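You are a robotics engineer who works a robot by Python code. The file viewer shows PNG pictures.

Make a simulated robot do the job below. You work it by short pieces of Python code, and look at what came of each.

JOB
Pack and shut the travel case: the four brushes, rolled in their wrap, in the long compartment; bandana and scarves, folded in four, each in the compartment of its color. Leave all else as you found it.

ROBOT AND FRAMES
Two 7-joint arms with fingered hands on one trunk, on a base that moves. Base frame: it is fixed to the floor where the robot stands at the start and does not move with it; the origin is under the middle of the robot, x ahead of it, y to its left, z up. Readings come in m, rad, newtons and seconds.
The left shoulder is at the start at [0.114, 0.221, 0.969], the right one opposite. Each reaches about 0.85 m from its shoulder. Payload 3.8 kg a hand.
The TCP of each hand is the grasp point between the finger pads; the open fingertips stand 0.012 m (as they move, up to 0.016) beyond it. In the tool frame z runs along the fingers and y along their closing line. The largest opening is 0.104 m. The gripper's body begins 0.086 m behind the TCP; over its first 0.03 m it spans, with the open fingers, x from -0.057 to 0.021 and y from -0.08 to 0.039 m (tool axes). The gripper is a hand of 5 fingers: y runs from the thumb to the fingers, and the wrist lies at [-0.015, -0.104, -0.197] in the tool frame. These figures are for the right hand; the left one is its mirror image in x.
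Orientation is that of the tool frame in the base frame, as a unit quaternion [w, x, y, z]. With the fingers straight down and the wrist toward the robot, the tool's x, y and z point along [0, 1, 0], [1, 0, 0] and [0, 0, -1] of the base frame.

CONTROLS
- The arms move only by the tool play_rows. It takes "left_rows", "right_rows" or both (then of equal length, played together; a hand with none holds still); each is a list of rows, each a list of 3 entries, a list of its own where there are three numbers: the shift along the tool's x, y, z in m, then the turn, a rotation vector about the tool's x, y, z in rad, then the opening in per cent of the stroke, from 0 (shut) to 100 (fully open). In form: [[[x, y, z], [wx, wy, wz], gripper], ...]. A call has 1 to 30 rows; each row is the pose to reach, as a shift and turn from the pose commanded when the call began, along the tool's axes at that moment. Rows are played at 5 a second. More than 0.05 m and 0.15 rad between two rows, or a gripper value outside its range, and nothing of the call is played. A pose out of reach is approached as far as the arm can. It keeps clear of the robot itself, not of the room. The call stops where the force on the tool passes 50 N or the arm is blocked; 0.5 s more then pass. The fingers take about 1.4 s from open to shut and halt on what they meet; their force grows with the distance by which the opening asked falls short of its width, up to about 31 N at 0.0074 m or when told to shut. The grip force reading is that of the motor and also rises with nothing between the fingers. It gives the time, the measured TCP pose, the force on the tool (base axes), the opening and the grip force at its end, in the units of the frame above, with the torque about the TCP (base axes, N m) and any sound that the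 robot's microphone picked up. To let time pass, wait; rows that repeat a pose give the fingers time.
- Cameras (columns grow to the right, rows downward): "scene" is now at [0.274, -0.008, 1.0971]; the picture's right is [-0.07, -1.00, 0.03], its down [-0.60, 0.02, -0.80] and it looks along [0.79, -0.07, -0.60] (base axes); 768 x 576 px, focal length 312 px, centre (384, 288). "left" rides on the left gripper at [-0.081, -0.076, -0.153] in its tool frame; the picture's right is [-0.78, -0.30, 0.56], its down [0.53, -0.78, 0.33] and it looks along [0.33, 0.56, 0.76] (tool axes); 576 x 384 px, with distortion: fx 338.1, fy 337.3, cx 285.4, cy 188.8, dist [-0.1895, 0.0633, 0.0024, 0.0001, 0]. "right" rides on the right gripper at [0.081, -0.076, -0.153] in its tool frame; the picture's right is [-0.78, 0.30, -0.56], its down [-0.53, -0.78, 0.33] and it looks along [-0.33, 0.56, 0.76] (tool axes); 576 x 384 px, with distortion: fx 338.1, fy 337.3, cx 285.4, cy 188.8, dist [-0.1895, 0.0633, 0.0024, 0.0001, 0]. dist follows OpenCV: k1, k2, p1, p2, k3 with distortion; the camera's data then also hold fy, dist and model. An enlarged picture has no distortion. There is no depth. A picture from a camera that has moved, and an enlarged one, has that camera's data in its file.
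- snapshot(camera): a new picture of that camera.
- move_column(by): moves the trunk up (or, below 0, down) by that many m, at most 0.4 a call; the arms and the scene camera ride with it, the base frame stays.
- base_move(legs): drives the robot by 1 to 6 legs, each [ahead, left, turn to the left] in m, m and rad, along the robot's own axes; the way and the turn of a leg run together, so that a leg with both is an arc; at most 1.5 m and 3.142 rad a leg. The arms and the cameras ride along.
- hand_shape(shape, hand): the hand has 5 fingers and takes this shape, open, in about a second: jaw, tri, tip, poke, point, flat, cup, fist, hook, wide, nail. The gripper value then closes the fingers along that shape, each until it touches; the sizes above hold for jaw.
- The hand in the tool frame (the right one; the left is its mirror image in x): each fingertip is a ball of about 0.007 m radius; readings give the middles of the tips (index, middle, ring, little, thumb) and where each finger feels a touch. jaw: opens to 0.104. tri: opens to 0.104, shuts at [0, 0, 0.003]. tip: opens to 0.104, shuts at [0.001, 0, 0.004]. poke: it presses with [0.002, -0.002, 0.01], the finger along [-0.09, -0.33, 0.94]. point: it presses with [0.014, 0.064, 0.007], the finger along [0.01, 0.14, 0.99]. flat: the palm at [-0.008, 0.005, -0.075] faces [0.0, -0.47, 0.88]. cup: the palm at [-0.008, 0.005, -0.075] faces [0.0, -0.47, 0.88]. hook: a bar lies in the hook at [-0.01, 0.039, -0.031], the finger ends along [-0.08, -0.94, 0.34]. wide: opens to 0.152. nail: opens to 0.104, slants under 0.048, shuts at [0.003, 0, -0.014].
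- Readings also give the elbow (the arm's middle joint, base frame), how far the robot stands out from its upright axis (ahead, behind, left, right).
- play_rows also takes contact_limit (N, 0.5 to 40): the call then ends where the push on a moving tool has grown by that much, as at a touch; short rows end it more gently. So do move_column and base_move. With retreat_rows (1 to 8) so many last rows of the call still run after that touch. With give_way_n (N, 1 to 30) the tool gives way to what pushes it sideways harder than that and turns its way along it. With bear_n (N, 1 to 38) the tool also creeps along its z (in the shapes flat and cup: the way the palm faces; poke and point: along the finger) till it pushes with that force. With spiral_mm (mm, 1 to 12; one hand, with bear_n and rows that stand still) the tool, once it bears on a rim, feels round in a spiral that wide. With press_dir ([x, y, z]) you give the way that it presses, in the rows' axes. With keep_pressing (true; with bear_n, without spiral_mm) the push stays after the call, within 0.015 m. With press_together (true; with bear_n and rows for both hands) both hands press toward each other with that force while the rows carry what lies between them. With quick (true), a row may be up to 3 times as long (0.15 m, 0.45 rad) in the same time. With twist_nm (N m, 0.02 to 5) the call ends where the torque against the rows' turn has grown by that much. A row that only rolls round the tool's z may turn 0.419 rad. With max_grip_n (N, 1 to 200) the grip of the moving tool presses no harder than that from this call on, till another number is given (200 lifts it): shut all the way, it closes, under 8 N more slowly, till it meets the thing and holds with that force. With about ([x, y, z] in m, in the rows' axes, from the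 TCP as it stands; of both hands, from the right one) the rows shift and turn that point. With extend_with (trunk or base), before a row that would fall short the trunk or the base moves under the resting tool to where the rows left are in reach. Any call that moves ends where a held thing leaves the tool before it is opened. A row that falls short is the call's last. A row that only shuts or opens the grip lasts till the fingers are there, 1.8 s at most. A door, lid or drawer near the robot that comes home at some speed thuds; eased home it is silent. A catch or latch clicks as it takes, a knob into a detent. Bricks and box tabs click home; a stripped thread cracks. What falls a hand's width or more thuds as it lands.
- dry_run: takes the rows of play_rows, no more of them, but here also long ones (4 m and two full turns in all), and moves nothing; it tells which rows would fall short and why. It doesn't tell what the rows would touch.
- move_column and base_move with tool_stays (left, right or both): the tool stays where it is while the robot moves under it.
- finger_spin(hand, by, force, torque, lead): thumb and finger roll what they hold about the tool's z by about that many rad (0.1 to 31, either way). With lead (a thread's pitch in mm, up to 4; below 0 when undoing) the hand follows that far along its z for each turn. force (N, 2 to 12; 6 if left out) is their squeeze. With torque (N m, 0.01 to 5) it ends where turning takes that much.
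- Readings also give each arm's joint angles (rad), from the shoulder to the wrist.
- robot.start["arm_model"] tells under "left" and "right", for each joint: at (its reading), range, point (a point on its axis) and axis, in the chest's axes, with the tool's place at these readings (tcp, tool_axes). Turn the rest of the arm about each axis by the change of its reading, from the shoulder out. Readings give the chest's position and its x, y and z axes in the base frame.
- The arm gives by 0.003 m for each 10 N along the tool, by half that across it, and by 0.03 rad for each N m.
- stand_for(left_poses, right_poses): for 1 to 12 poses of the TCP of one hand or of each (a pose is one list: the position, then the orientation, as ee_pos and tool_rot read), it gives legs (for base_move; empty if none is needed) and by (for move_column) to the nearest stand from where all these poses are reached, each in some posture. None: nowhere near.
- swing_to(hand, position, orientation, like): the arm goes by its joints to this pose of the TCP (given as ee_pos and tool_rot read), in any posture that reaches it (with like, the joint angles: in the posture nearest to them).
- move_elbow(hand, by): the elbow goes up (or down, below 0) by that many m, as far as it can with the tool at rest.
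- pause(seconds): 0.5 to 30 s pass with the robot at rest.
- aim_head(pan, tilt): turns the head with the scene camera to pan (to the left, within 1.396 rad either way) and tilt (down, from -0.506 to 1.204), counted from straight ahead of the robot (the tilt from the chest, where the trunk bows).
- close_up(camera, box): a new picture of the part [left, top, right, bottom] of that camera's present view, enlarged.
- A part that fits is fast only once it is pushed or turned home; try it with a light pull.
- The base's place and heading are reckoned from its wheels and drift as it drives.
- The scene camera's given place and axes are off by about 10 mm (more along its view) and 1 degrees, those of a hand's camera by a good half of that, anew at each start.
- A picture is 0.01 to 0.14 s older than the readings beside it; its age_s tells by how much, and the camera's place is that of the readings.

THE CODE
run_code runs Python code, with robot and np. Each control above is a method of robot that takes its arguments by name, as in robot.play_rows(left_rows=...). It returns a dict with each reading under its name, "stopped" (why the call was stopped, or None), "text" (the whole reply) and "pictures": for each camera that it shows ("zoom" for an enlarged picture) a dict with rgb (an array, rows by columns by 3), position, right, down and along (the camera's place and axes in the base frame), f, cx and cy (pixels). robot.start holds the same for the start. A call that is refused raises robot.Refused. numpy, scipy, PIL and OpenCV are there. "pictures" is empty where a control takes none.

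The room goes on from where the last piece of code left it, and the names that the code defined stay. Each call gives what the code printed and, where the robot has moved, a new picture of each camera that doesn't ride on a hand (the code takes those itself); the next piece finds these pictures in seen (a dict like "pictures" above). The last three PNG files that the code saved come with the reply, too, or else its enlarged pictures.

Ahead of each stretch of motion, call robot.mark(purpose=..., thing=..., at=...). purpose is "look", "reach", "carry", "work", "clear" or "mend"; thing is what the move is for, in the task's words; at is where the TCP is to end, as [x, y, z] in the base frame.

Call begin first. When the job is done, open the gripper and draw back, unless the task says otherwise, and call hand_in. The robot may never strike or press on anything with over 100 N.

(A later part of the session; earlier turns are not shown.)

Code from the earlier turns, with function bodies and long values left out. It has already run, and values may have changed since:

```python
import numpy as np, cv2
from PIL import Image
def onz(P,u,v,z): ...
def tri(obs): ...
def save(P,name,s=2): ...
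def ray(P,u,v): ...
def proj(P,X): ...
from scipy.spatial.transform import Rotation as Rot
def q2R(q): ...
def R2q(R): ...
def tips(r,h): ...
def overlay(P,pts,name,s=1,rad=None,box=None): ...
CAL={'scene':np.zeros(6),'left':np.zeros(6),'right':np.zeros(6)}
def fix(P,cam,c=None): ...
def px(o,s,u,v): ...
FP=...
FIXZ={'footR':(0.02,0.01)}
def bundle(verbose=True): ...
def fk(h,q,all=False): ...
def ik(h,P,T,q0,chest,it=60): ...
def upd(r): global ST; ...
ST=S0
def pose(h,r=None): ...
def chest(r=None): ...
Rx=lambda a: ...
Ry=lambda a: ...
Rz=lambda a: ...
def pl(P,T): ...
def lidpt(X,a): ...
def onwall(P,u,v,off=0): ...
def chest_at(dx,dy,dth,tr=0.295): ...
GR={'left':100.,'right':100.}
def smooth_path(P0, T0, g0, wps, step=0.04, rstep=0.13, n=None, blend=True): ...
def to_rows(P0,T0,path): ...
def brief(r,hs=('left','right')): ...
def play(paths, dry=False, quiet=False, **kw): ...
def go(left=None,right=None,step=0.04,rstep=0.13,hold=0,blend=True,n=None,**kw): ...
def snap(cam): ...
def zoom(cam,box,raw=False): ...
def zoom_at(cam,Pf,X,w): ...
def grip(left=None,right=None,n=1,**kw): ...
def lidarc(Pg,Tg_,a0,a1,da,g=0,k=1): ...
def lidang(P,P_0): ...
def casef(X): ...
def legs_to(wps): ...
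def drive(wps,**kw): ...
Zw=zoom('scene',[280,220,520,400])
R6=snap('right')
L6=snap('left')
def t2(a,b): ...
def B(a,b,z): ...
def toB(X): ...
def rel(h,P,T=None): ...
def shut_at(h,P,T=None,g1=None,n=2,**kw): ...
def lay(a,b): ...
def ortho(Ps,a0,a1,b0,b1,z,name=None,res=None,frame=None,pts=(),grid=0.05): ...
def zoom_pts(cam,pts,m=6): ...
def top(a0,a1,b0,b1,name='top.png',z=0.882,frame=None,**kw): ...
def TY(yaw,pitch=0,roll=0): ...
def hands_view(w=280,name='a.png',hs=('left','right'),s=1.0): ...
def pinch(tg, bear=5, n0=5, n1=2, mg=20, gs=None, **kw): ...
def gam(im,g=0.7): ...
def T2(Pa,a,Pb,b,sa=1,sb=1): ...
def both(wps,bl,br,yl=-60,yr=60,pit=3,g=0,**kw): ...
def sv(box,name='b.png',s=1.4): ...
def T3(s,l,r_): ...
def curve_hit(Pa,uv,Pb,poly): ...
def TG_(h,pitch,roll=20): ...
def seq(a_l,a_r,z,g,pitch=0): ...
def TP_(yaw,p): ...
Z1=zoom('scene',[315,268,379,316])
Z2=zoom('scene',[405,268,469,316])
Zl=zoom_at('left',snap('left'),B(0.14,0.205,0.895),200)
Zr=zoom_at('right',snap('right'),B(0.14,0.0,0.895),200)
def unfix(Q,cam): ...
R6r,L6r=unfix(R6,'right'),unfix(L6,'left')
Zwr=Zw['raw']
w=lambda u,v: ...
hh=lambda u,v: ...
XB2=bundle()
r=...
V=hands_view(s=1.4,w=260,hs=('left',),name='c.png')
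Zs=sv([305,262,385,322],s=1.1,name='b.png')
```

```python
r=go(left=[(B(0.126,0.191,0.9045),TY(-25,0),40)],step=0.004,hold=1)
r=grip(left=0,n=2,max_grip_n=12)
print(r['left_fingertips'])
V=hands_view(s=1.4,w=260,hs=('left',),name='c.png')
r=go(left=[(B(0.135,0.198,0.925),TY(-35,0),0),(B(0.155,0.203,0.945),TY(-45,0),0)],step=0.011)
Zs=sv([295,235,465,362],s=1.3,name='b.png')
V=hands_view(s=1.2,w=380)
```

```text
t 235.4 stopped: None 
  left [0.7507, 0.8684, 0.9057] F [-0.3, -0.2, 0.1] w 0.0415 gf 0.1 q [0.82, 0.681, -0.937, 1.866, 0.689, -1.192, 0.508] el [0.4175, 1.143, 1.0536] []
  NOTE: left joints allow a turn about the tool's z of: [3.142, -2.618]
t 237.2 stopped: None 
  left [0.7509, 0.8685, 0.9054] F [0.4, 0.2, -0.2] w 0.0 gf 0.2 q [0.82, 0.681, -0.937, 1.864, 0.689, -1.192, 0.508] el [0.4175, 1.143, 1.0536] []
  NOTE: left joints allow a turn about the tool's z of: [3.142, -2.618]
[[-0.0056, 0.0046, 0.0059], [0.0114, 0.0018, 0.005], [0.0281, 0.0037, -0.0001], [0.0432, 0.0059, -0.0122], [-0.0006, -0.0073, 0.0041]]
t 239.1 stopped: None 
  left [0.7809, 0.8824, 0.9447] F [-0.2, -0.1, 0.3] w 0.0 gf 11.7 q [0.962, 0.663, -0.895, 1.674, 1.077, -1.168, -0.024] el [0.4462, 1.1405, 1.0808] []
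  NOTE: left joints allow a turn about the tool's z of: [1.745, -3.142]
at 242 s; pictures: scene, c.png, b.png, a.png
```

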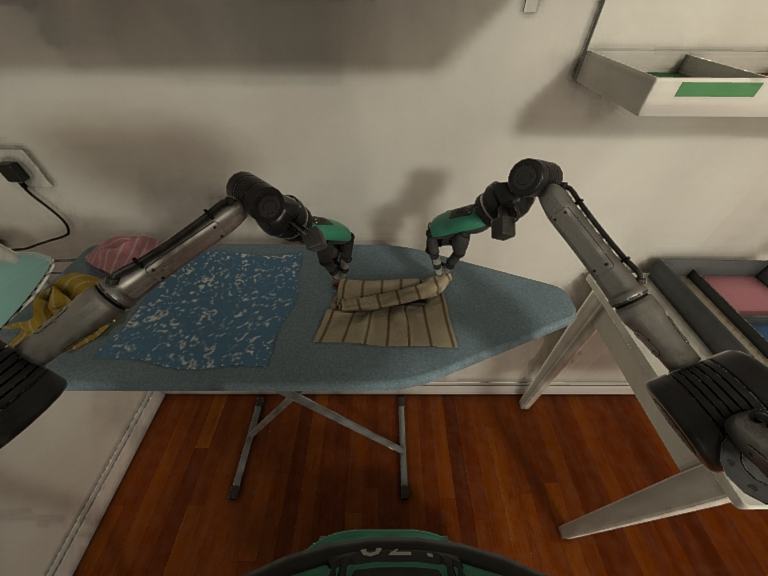

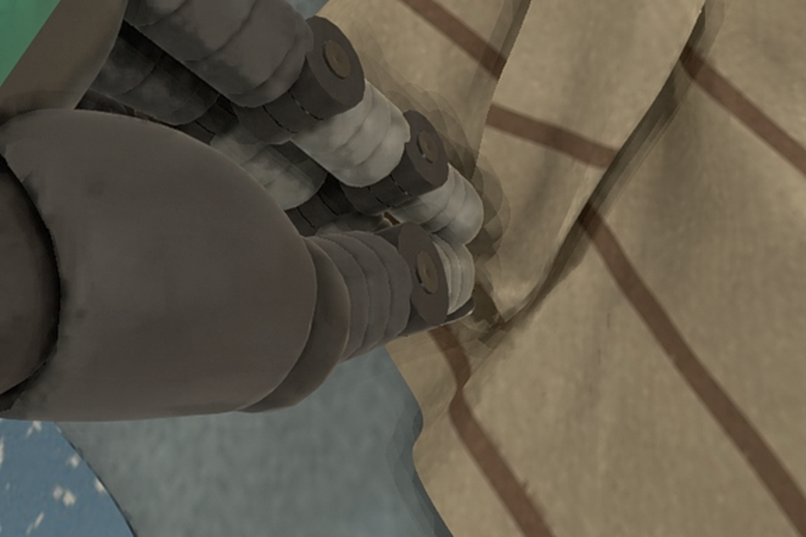

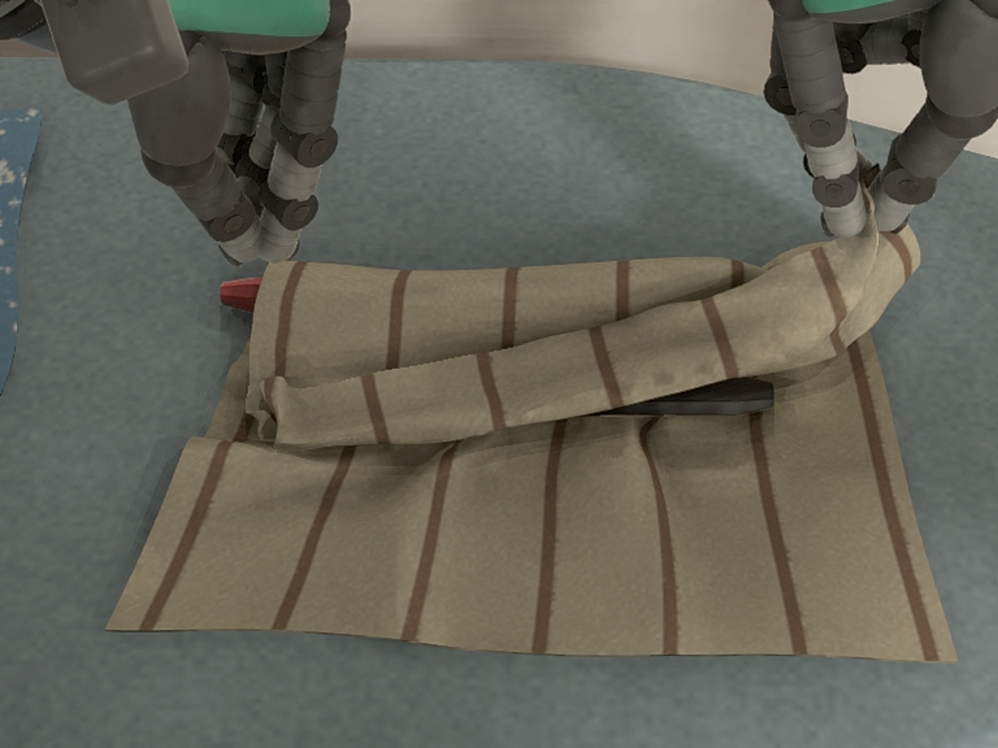

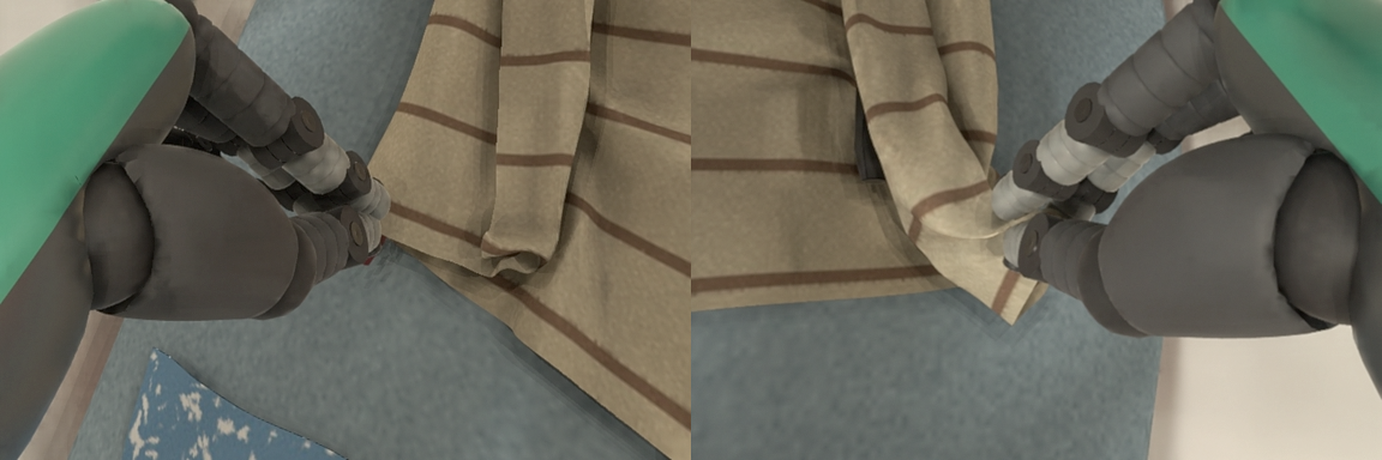

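```python
r=go(right=[(B(0.20,0.002,0.98),TY(65,0),0),(B(0.245,0.0,0.975),TY(65,0),0)],left=[(B(0.15,0.20,0.965),TY(-45,0),42)],step=0.012)
Zs=sv([295,215,475,350],s=1.3,name='b.png')
V=hands_view(s=1.2,w=480)
```

```text
t 247.2 stopped: None 
  left [0.7736, 0.8781, 0.9658] F [0.1, 0.7, -0.4] w 0.0422 gf 0.1 q [0.977, 0.674, -0.878, 1.717, 1.091, -1.204, 0.005] el [0.4477, 1.1437, 1.0853] []
  right [0.887, 0.6889, 0.9749] F [0.3, -0.6, 0.2] w 0.0001 gf 14.8 q [1.115, 0.293, -0.585, 1.011, 1.136, -1.407, -0.787] el [0.5627, 0.4707, 1.0989] []
  NOTE: left joints allow a turn about the tool's z of: [1.92, -3.316] | right joints allow a turn about the tool's z of: [2.618, -0.349]
at 247 s; pictures: scene, b.png, a.png
```

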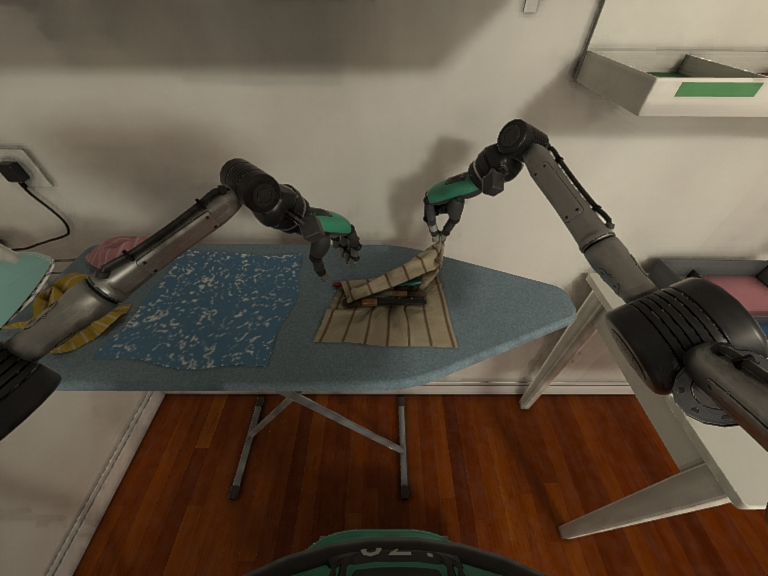

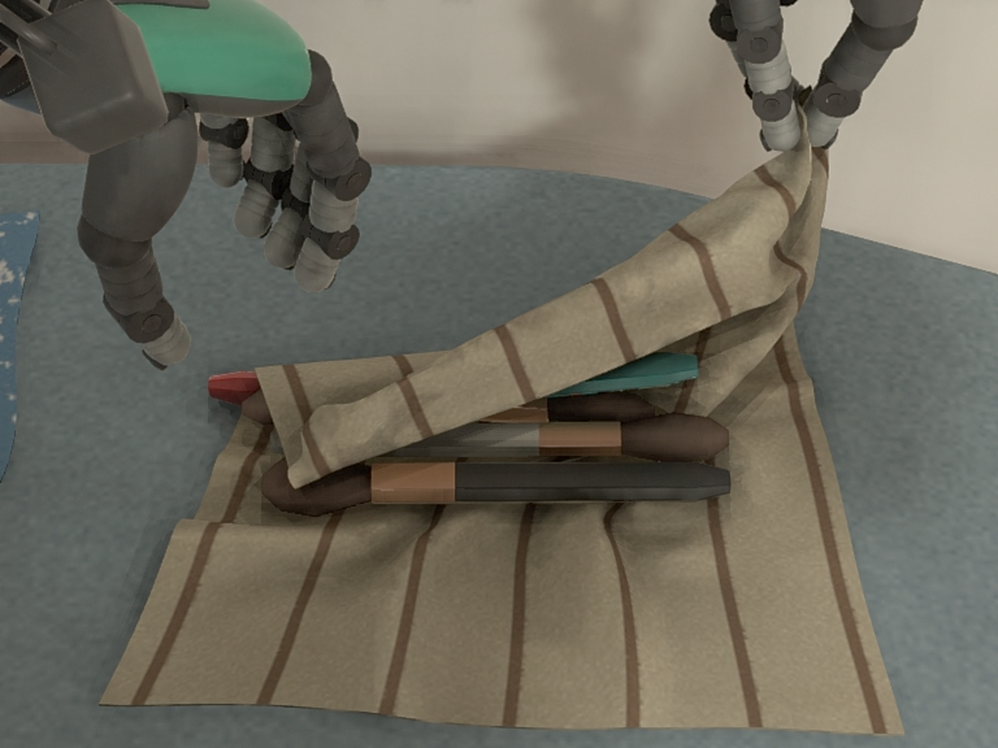

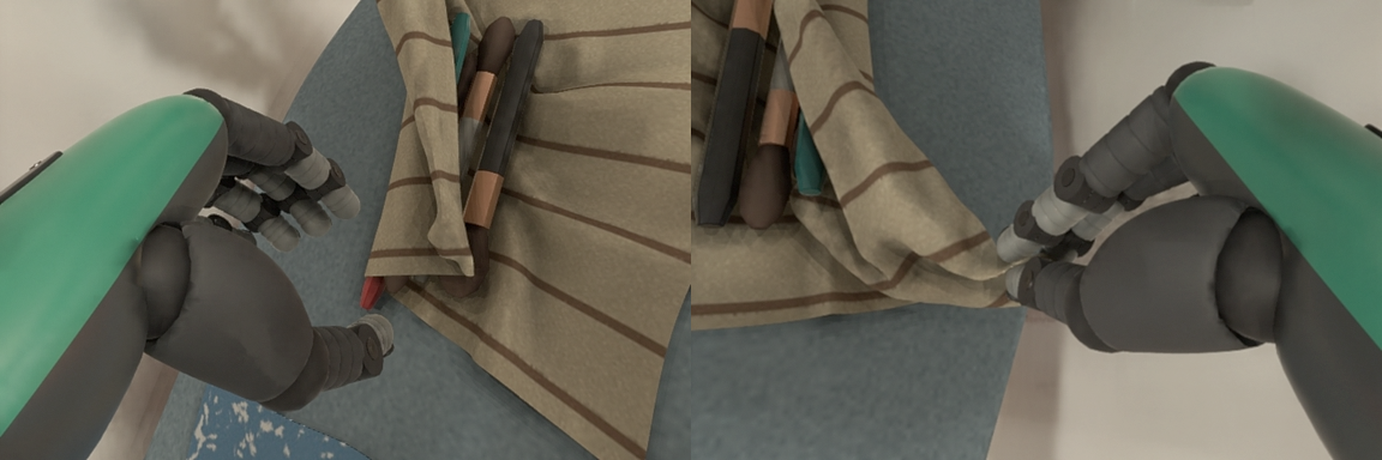

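```python
Z1=zoom('scene',[325,258,405,318]);Image.fromarray(gam(Z1['rgb'])).resize((1075,806),Image.LANCZOS).save('b.png')
Zl=zoom_at('left',snap('left'),B(0.15,0.15,0.905),230);Image.fromarray(gam(Zl['rgb'])).resize((1152,768),Image.LANCZOS).save('a.png')
```

```text
at 247 s; pictures: b.png, a.png
```

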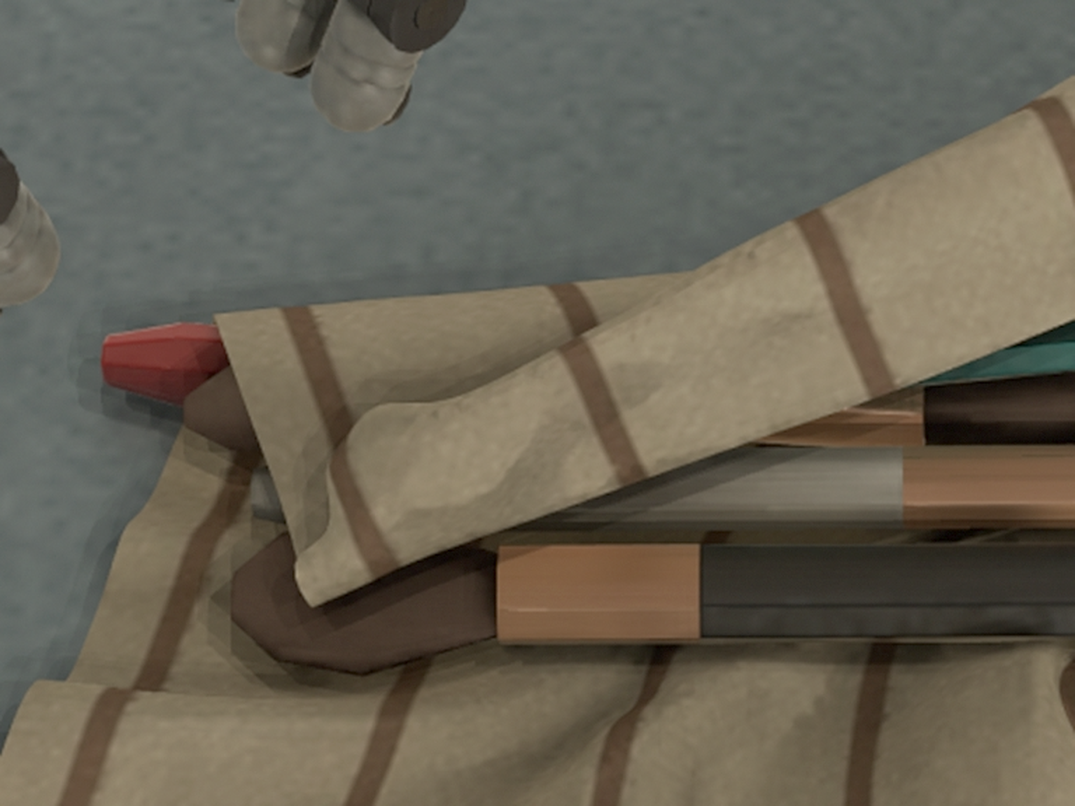

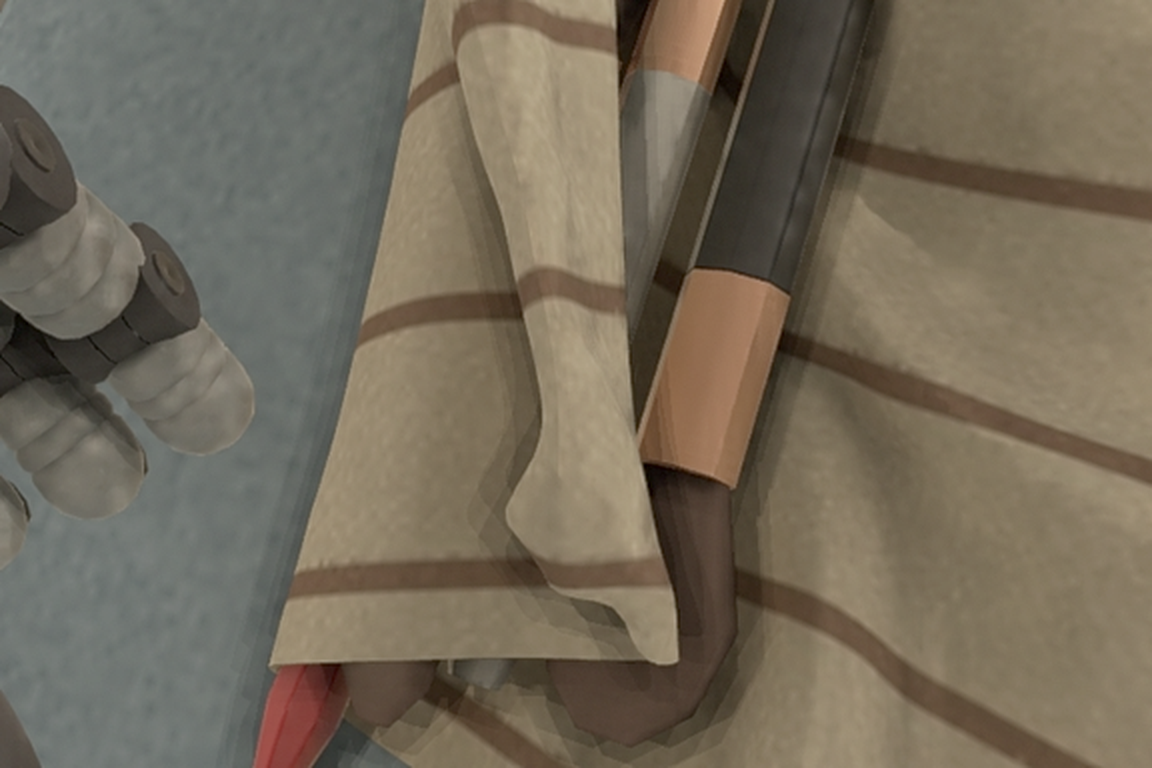

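```python
for n,a,b in[('corner',(314,605),(677,662)),('s1 fold',(383,569),(665,572)),('s1 edge',(339,455),(541,574)),('s2 fold',(632,478),(627,300)),('s2 top',(570,343),(535,279)),('s3 fold',(879,393),(617,38)),('s3 top',(810,214),(475,12)),('rear',(216,316),(272,665)),('blk ferL',(499,595),(700,473)),('blk ferR',(702,590),(752,277)),('blk tip',(232,595),(630,743))]:
    print(n,T2(Z1,a,Zl,b,1.4,2))
print('red end',toB(onz(Z1,103/1.4,360/1.4,.893)))
```

```text
corner (array([0.1219, 0.1828, 0.8987]), [array([-0.8,  0.3]), array([-0.1, -0.6])])
s1 fold (array([0.1253, 0.1724, 0.9031]), [array([ 0.9, -0.5]), array([0.1, 0.7])])
s1 edge (array([0.1364, 0.1787, 0.9155]), [array([ 1.3, -0.7]), array([0.2, 1.1])])
s2 fold (array([0.1417, 0.1365, 0.9056]), [array([ 1., -1.]), array([0.4, 0.9])])
s2 top (array([0.1399, 0.1444, 0.9358]), [array([ 1.9, -2. ]), array([1. , 1.9])])
s3 fold (array([0.1518, 0.0999, 0.9142]), [array([ 1.7, -2.6]), array([1.3, 1.8])])
s3 top (array([0.1578, 0.1108, 0.9438]), [array([-0.5,  1. ]), array([-0.5, -0.6])])
rear (array([0.1865, 0.2041, 0.8941]), [array([ 0.1, -0.1]), array([0. , 0.1])])
blk ferL (array([0.1286, 0.1563, 0.8937]), [array([ 0., -0.]), array([0., 0.])])
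blk ferR (array([0.1299, 0.1262, 0.8938]), [array([ 0.2, -0.2]), array([0.1, 0.2])])
blk tip (array([0.1255, 0.1953, 0.8967]), [array([-0.4,  0.1]), array([-0. , -0.4])])
red end [0.1776 0.221  0.893 ]
at 247 s; pictures: none, as the robot has not moved
```

```python
r=go(left=[(B(0.136,0.160,0.955),TY(-5,0),34),(B(0.135,0.160,0.9125),TY(-5,0),32)],step=0.012,hold=2)
V=hands_view(s=1.2,w=260,hs=('left',),name='c.png')
r=grip(left=0,n=2,max_grip_n=12)
print(r['left_fingertips'])
r=go(left=[(B(0.145,0.166,0.935),TY(-10,0),0),(B(0.185,0.178,0.968),TY(-25,0),0)],right=[(B(0.235,0.0,0.975),TY(62,0),0)],step=0.012)
Zs=sv([295,215,475,350],s=1.3,name='b.png')
V=hands_view(s=1.2,w=480)
```

```text
t 249.6 stopped: None 
  left [0.7656, 0.8364, 0.9121] F [0.2, 0.3, -0.5] w 0.0342 gf 0.1 q [0.892, 0.508, -1.023, 1.806, 0.443, -1.415, 0.92] el [0.4532, 1.1019, 1.0517] []
  NOTE: left joints allow a turn about the tool's z of: [2.618, -1.047]
t 251.5 stopped: None 
  left [0.7656, 0.8363, 0.9123] F [-0.1, 0.8, -0.2] w 0.0 gf 2.6 q [0.892, 0.508, -1.023, 1.806, 0.445, -1.415, 0.92] el [0.4532, 1.1019, 1.0517] []
  NOTE: left joints allow a turn about the tool's z of: [2.618, -1.047]
[[-0.0056, 0.0063, 0.0051], [0.0104, 0.003, 0.0056], [0.028, 0.0007, 0.0007], [0.0416, 0.0022, -0.0119], [-0.0004, -0.009, 0.0052]]
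t 253.9 stopped: None 
  left [0.8109, 0.8608, 0.967] F [-0.4, -0.9, 0.4] w 0.0 gf 11.9 q [1.033, 0.552, -0.941, 1.651, 0.803, -1.255, 0.428] el [0.468, 1.1136, 1.0836] []
  right [0.8793, 0.6861, 0.9751] F [0.4, 0.1, -0.5] w 0.0001 gf 15.0 q [1.07, 0.325, -0.579, 1.107, 1.117, -1.403, -0.702] el [0.5566, 0.4652, 1.0913] []
  NOTE: left joints allow a turn about the tool's z of: [1.745, -2.269] | right joints allow a turn about the tool's z of: [2.618, -0.524]
at 254 s; pictures: scene, c.png, b.png, a.png
```

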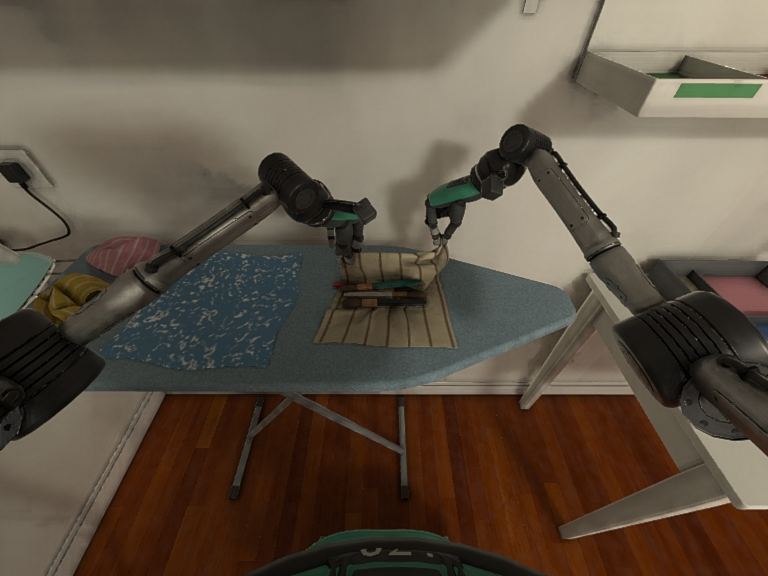

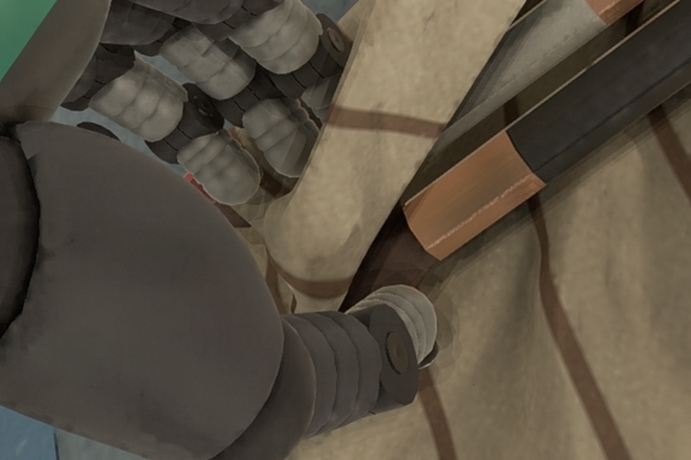

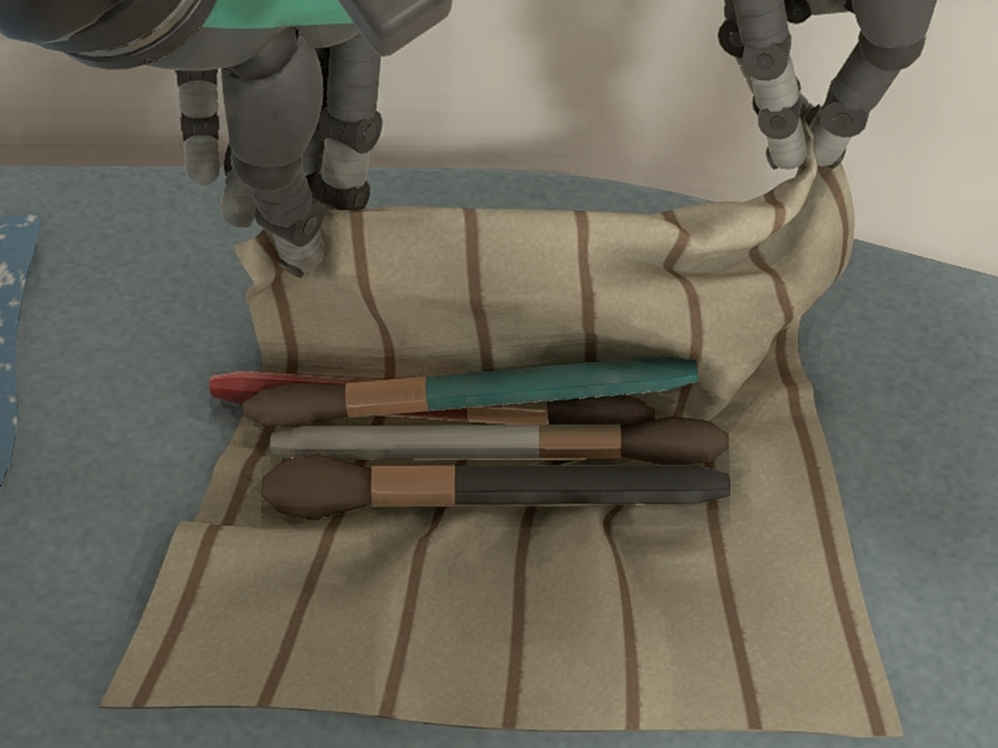

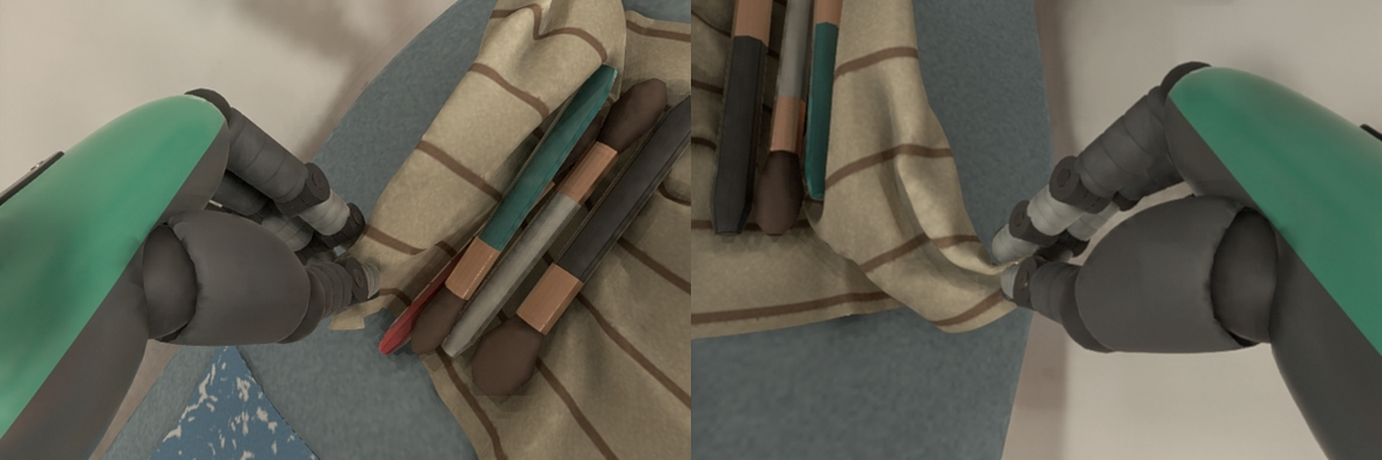

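```python
wl=[(B(0.235,0.20,0.965),TY(-30,5),0),(B(0.275,0.208,0.935),TY(-30,10),0),(B(0.292,0.21,0.903),TY(-30,10),0)]
wr=[(B(0.255,0.002,0.965),TY(58,5),0),(B(0.28,0.004,0.935),TY(55,10),0),(B(0.290,0.006,0.903),TY(55,10),0)]
r=go(left=wl,right=wr,dry=True)
if 'every row' in r['text']:
    r=go(left=wl,right=wr,step=0.012)
    Zs=sv([290,215,475,354],s=1.3,name='b.png')
    Z=top(-0.0,0.34,-0.06,0.29,z=0.885)
```

```text
every row is in reach
left fingertips at the last pose, as now bent (base frame): [[0.919, 0.892, 0.899], [0.922, 0.91, 0.9], [0.928, 0.926, 0.906], [0.932, 0.938, 0.92], [0.91, 0.903, 0.899]]
right fingertips at the last pose, as now bent (base frame): [[0.924, 0.702, 0.898], [0.938, 0.693, 0.899], [0.937, 0.679, 0.971], [0.946, 0.673, 0.978], [0.927, 0.689, 0.898]]
t 257.2 stopped: None 
  left [0.9165, 0.8986, 0.9047] F [-0.1, -1.9, -0.4] w 0.0 gf 12.2 q [1.052, 0.4, -0.946, 1.134, 0.836, -0.85, 0.012] el [0.4913, 1.0757, 1.0799] []
  right [0.9292, 0.6958, 0.9026] F [-0.2, 0.7, 0.5] w 0.0001 gf 14.8 q [0.993, 0.255, -0.592, 0.958, 0.995, -1.044, -0.773] el [0.5511, 0.4866, 1.0689] []
  NOTE: left joints allow a turn about the tool's z of: [0.698, -1.745] | right joints allow a turn about the tool's z of: [2.094, -0.349]
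at 258 s; pictures: scene, b.png, top.png
```

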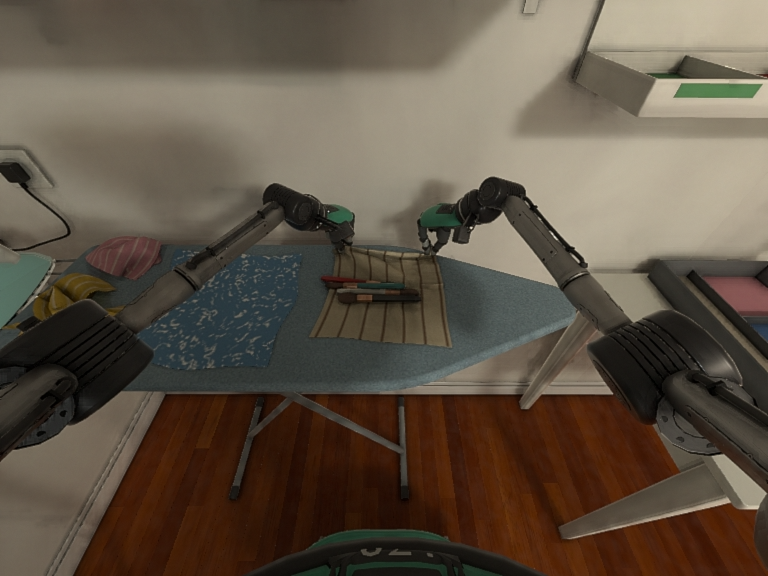

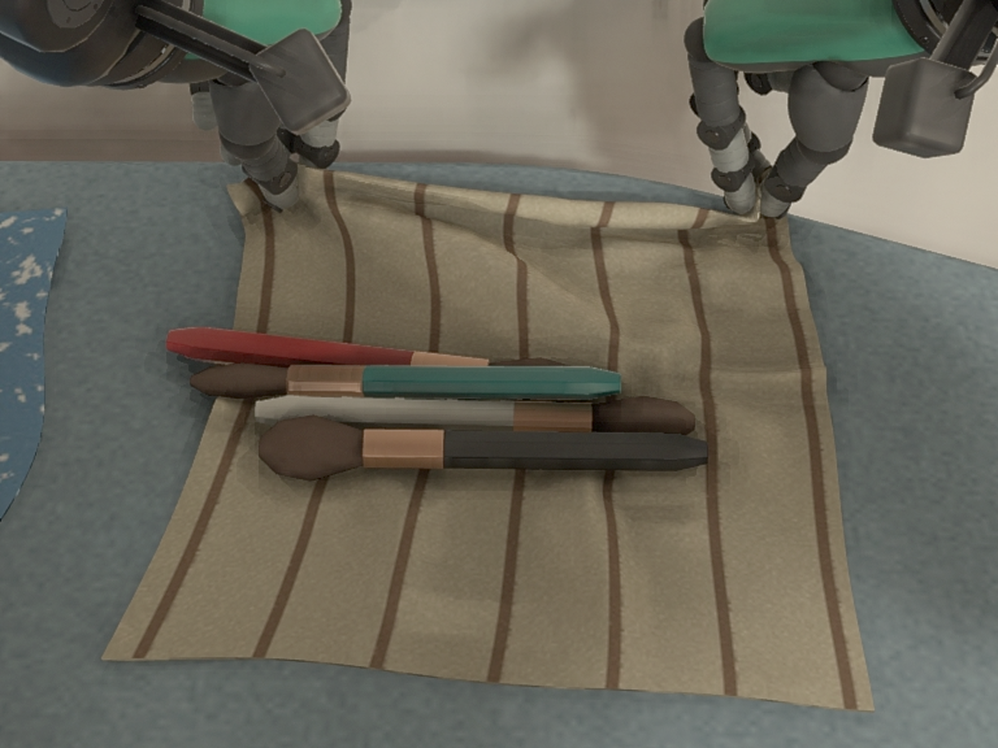

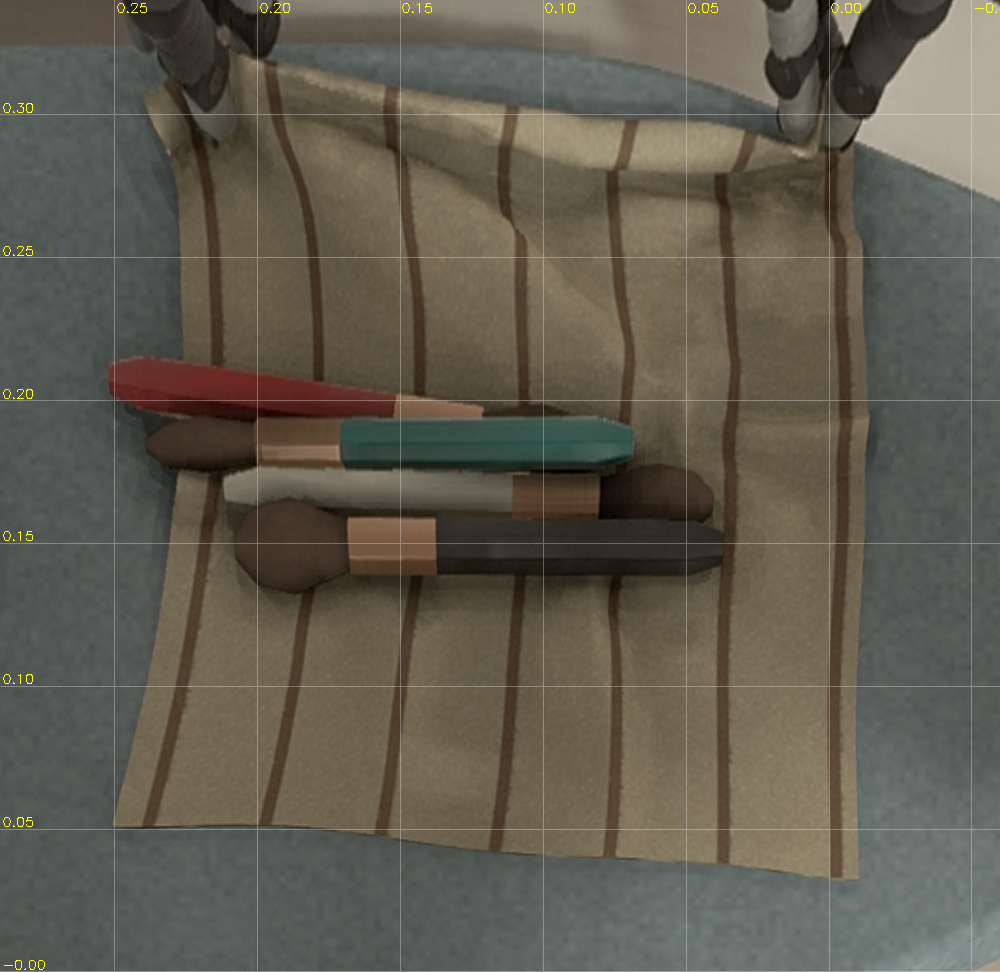

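```python
robot.mark(purpose='mend',thing='red and green brushes (centre them on the wrap)',at=list(B(0.193,0.223,0.896)))
r=go(left=[(B(0.288,0.212,0.90),TY(-30,10),0)],step=0.004)
r=grip(left=16)
r=go(left=[(B(0.287,0.213,0.935),TY(-30,8),20),(B(0.20,0.225,0.945),TY(-3,0),42)],step=0.016,hold=1)
Z1=zoom('scene',[305,258,405,333]);Image.fromarray(gam(Z1['rgb'])).resize((1075,806),Image.LANCZOS).save('b.png')
Zl=zoom_at('left',snap('left'),B(0.19,0.19,0.89),260);Image.fromarray(gam(Zl['rgb'])).resize((1152,768),Image.LANCZOS).save('a.png')
Z=top(0.02,0.34,-0.04,0.29,z=0.889)
```

```text
t 258.7 stopped: None 
  left [0.9112, 0.9036, 0.8991] F [-0.1, -2.4, -0.4] w 0.0 gf 11.7 q [1.028, 0.424, -0.944, 1.169, 0.826, -0.834, 0.023] el [0.4834, 1.0809, 1.0795] []
  NOTE: left joints allow a turn about the tool's z of: [0.873, -1.745]
t 259.9 stopped: None 
  left [0.9125, 0.9049, 0.8985] F [-0.3, -0.8, 0.4] w 0.0177 gf 0.1 q [1.028, 0.426, -0.944, 1.168, 0.826, -0.836, 0.021] el [0.482, 1.0808, 1.0749] []
  NOTE: left joints allow a turn about the tool's z of: [0.873, -1.745]
t 262.4 stopped: None 
  left [0.8218, 0.9082, 0.9463] F [0.0, -1.2, 0.5] w 0.0439 gf 0.0 q [0.977, 0.559, -0.922, 1.646, 0.571, -1.353, 0.768] el [0.4582, 1.1143, 1.0751] []
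  NOTE: left joints allow a turn about the tool's z of: [1.92, -1.222]
at 263 s; pictures: scene, b.png, a.png, top.png
```

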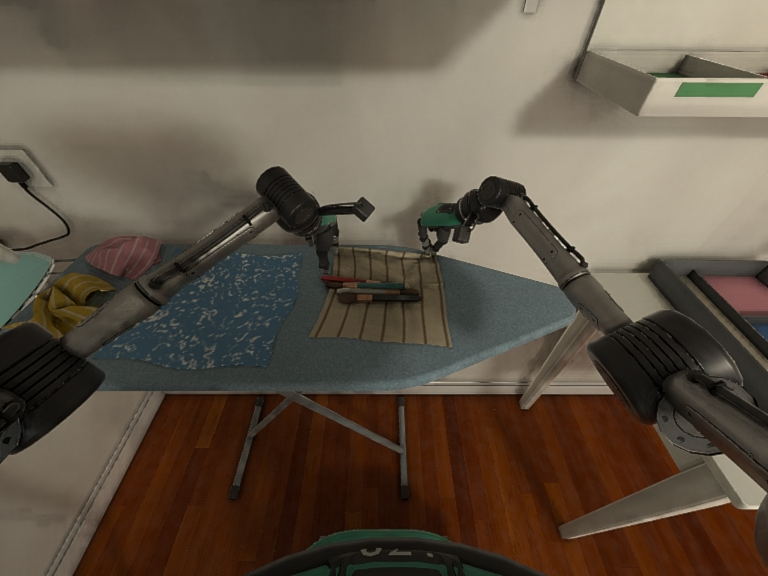

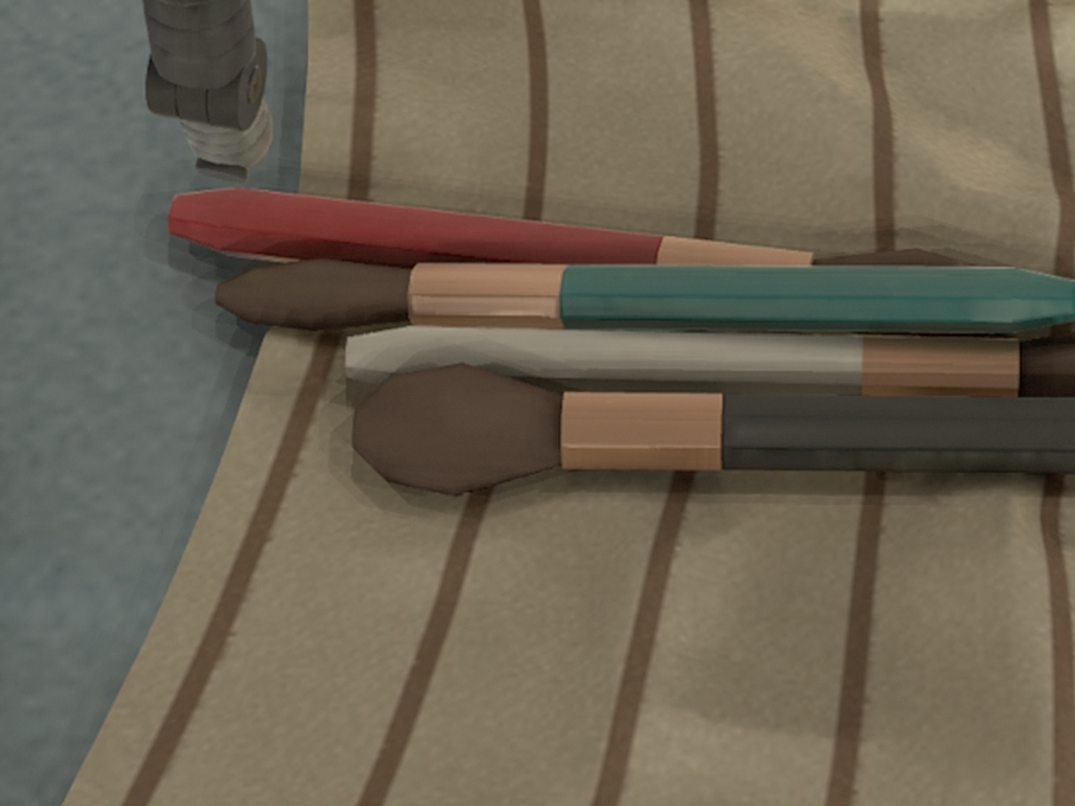

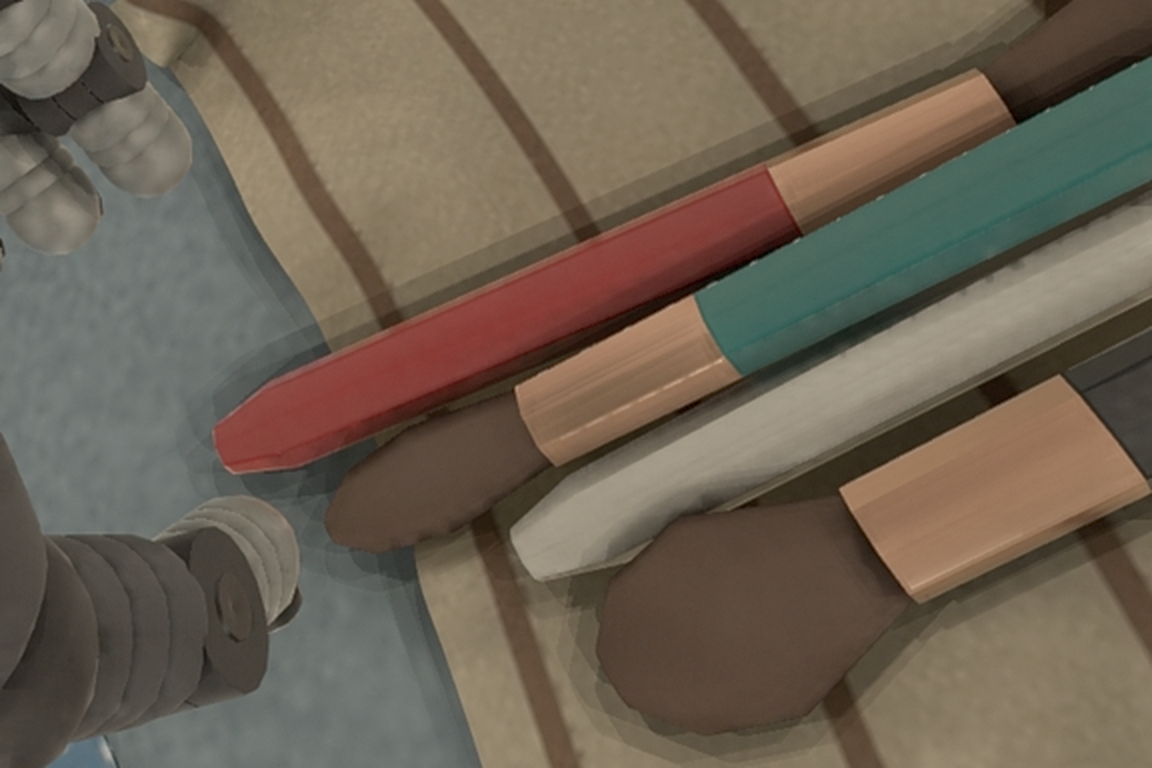

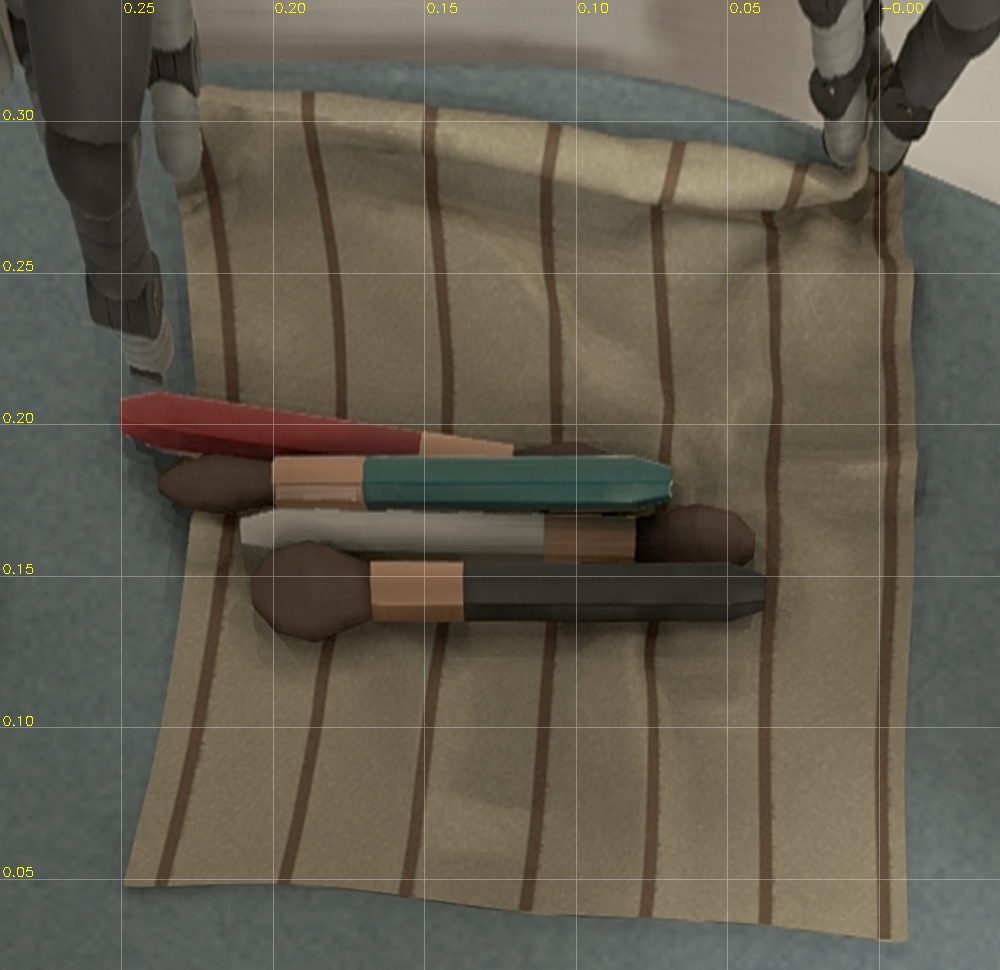

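```python
for n,a,b in[('red end',(170,217),(222,452)),('red fer',(660,248),(780,195)),('grn tip',(217,297),(328,525)),('grn ferL',(411,290),(532,422)),('grn ferR',(562,292),(716,333)),('wht end',(347,355),(522,558))]:
    print(n,T2(Z1,a,Zl,b,1.4,2))
r=go(left=[(B(0.190,0.2225,0.93),TY(-3,0),43),(B(0.190,0.2225,0.8955),TY(-3,0),43)],step=0.01,hold=2)
V=hands_view(s=1.2,w=260,hs=('left',),name='c.png')
r=grip(left=0,n=2,max_grip_n=9)
print(r['left_fingertips'])
P,T=pose('left')
r=go(left=[(P+[0,0,0.014],T,0)],step=0.005)
V=hands_view(s=1.6,w=400,hs=('left',))
Z1=sv([305,250,445,355],s=1.3)
```

```text
red end (array([0.2067, 0.2508, 0.8832]), [array([3.4, 2.3]), array([-3.2,  0.3])])
red fer (array([0.1905, 0.1489, 0.8927]), [array([ 7.1, -0.6]), array([-5.7,  4.3])])
grn tip (array([0.187 , 0.2387, 0.8802]), [array([3.9, 2.1]), array([-3.6,  0.6])])
grn ferL (array([0.1826, 0.198 , 0.8872]), [array([6.8, 1.8]), array([-5.9,  2.2])])
grn ferR (array([0.1789, 0.1674, 0.8913]), [array([8. , 0.5]), array([-6.8,  4. ])])
wht end (array([0.1666, 0.2095, 0.8853]), [array([5.4, 1.8]), array([-4.9,  1.5])])
t 265.2 stopped: None 
  left [0.8124, 0.9033, 0.894] F [-0.5, 0.1, 0.2] w 0.0441 gf 0.0 q [0.909, 0.567, -0.976, 1.625, 0.525, -1.26, 0.799] el [0.451, 1.1126, 1.0632] []
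  NOTE: left joints allow a turn about the tool's z of: [1.92, -1.92]
t 270.7 stopped: None 
  left [0.8125, 0.9028, 0.8993] F [-1.5, 0.8, 6.1] w 0.0203 gf 5.1 q [0.913, 0.567, -0.972, 1.628, 0.527, -1.264, 0.799] el [0.4498, 1.1152, 1.0593] [('left_touch', [[-0.0073, 0.0112, 0.0074], None, None, None, [-0.0009, -0.0157, 0.007]])]
  NOTE: left joints allow a turn about the tool's z of: [1.92, -1.92]
[[-0.0062, 0.0158, 0.0048], [0.0115, 0.0138, 0.0027], [0.0279, 0.0103, 0.0011], [0.0426, 0.0133, -0.0121], [0.0003, -0.0201, 0.0032]]
t 272.2 stopped: None 
  left [0.812, 0.9025, 0.9083] F [-0.1, 0.4, 1.4] w 0.0117 gf 0.1 q [0.923, 0.571, -0.962, 1.646, 0.539, -1.29, 0.794] el [0.4504, 1.1151, 1.0641] []
  NOTE: left joints allow a turn about the tool's z of: [1.92, -1.92]
at 272 s; pictures: scene, c.png, a.png, b.png
```

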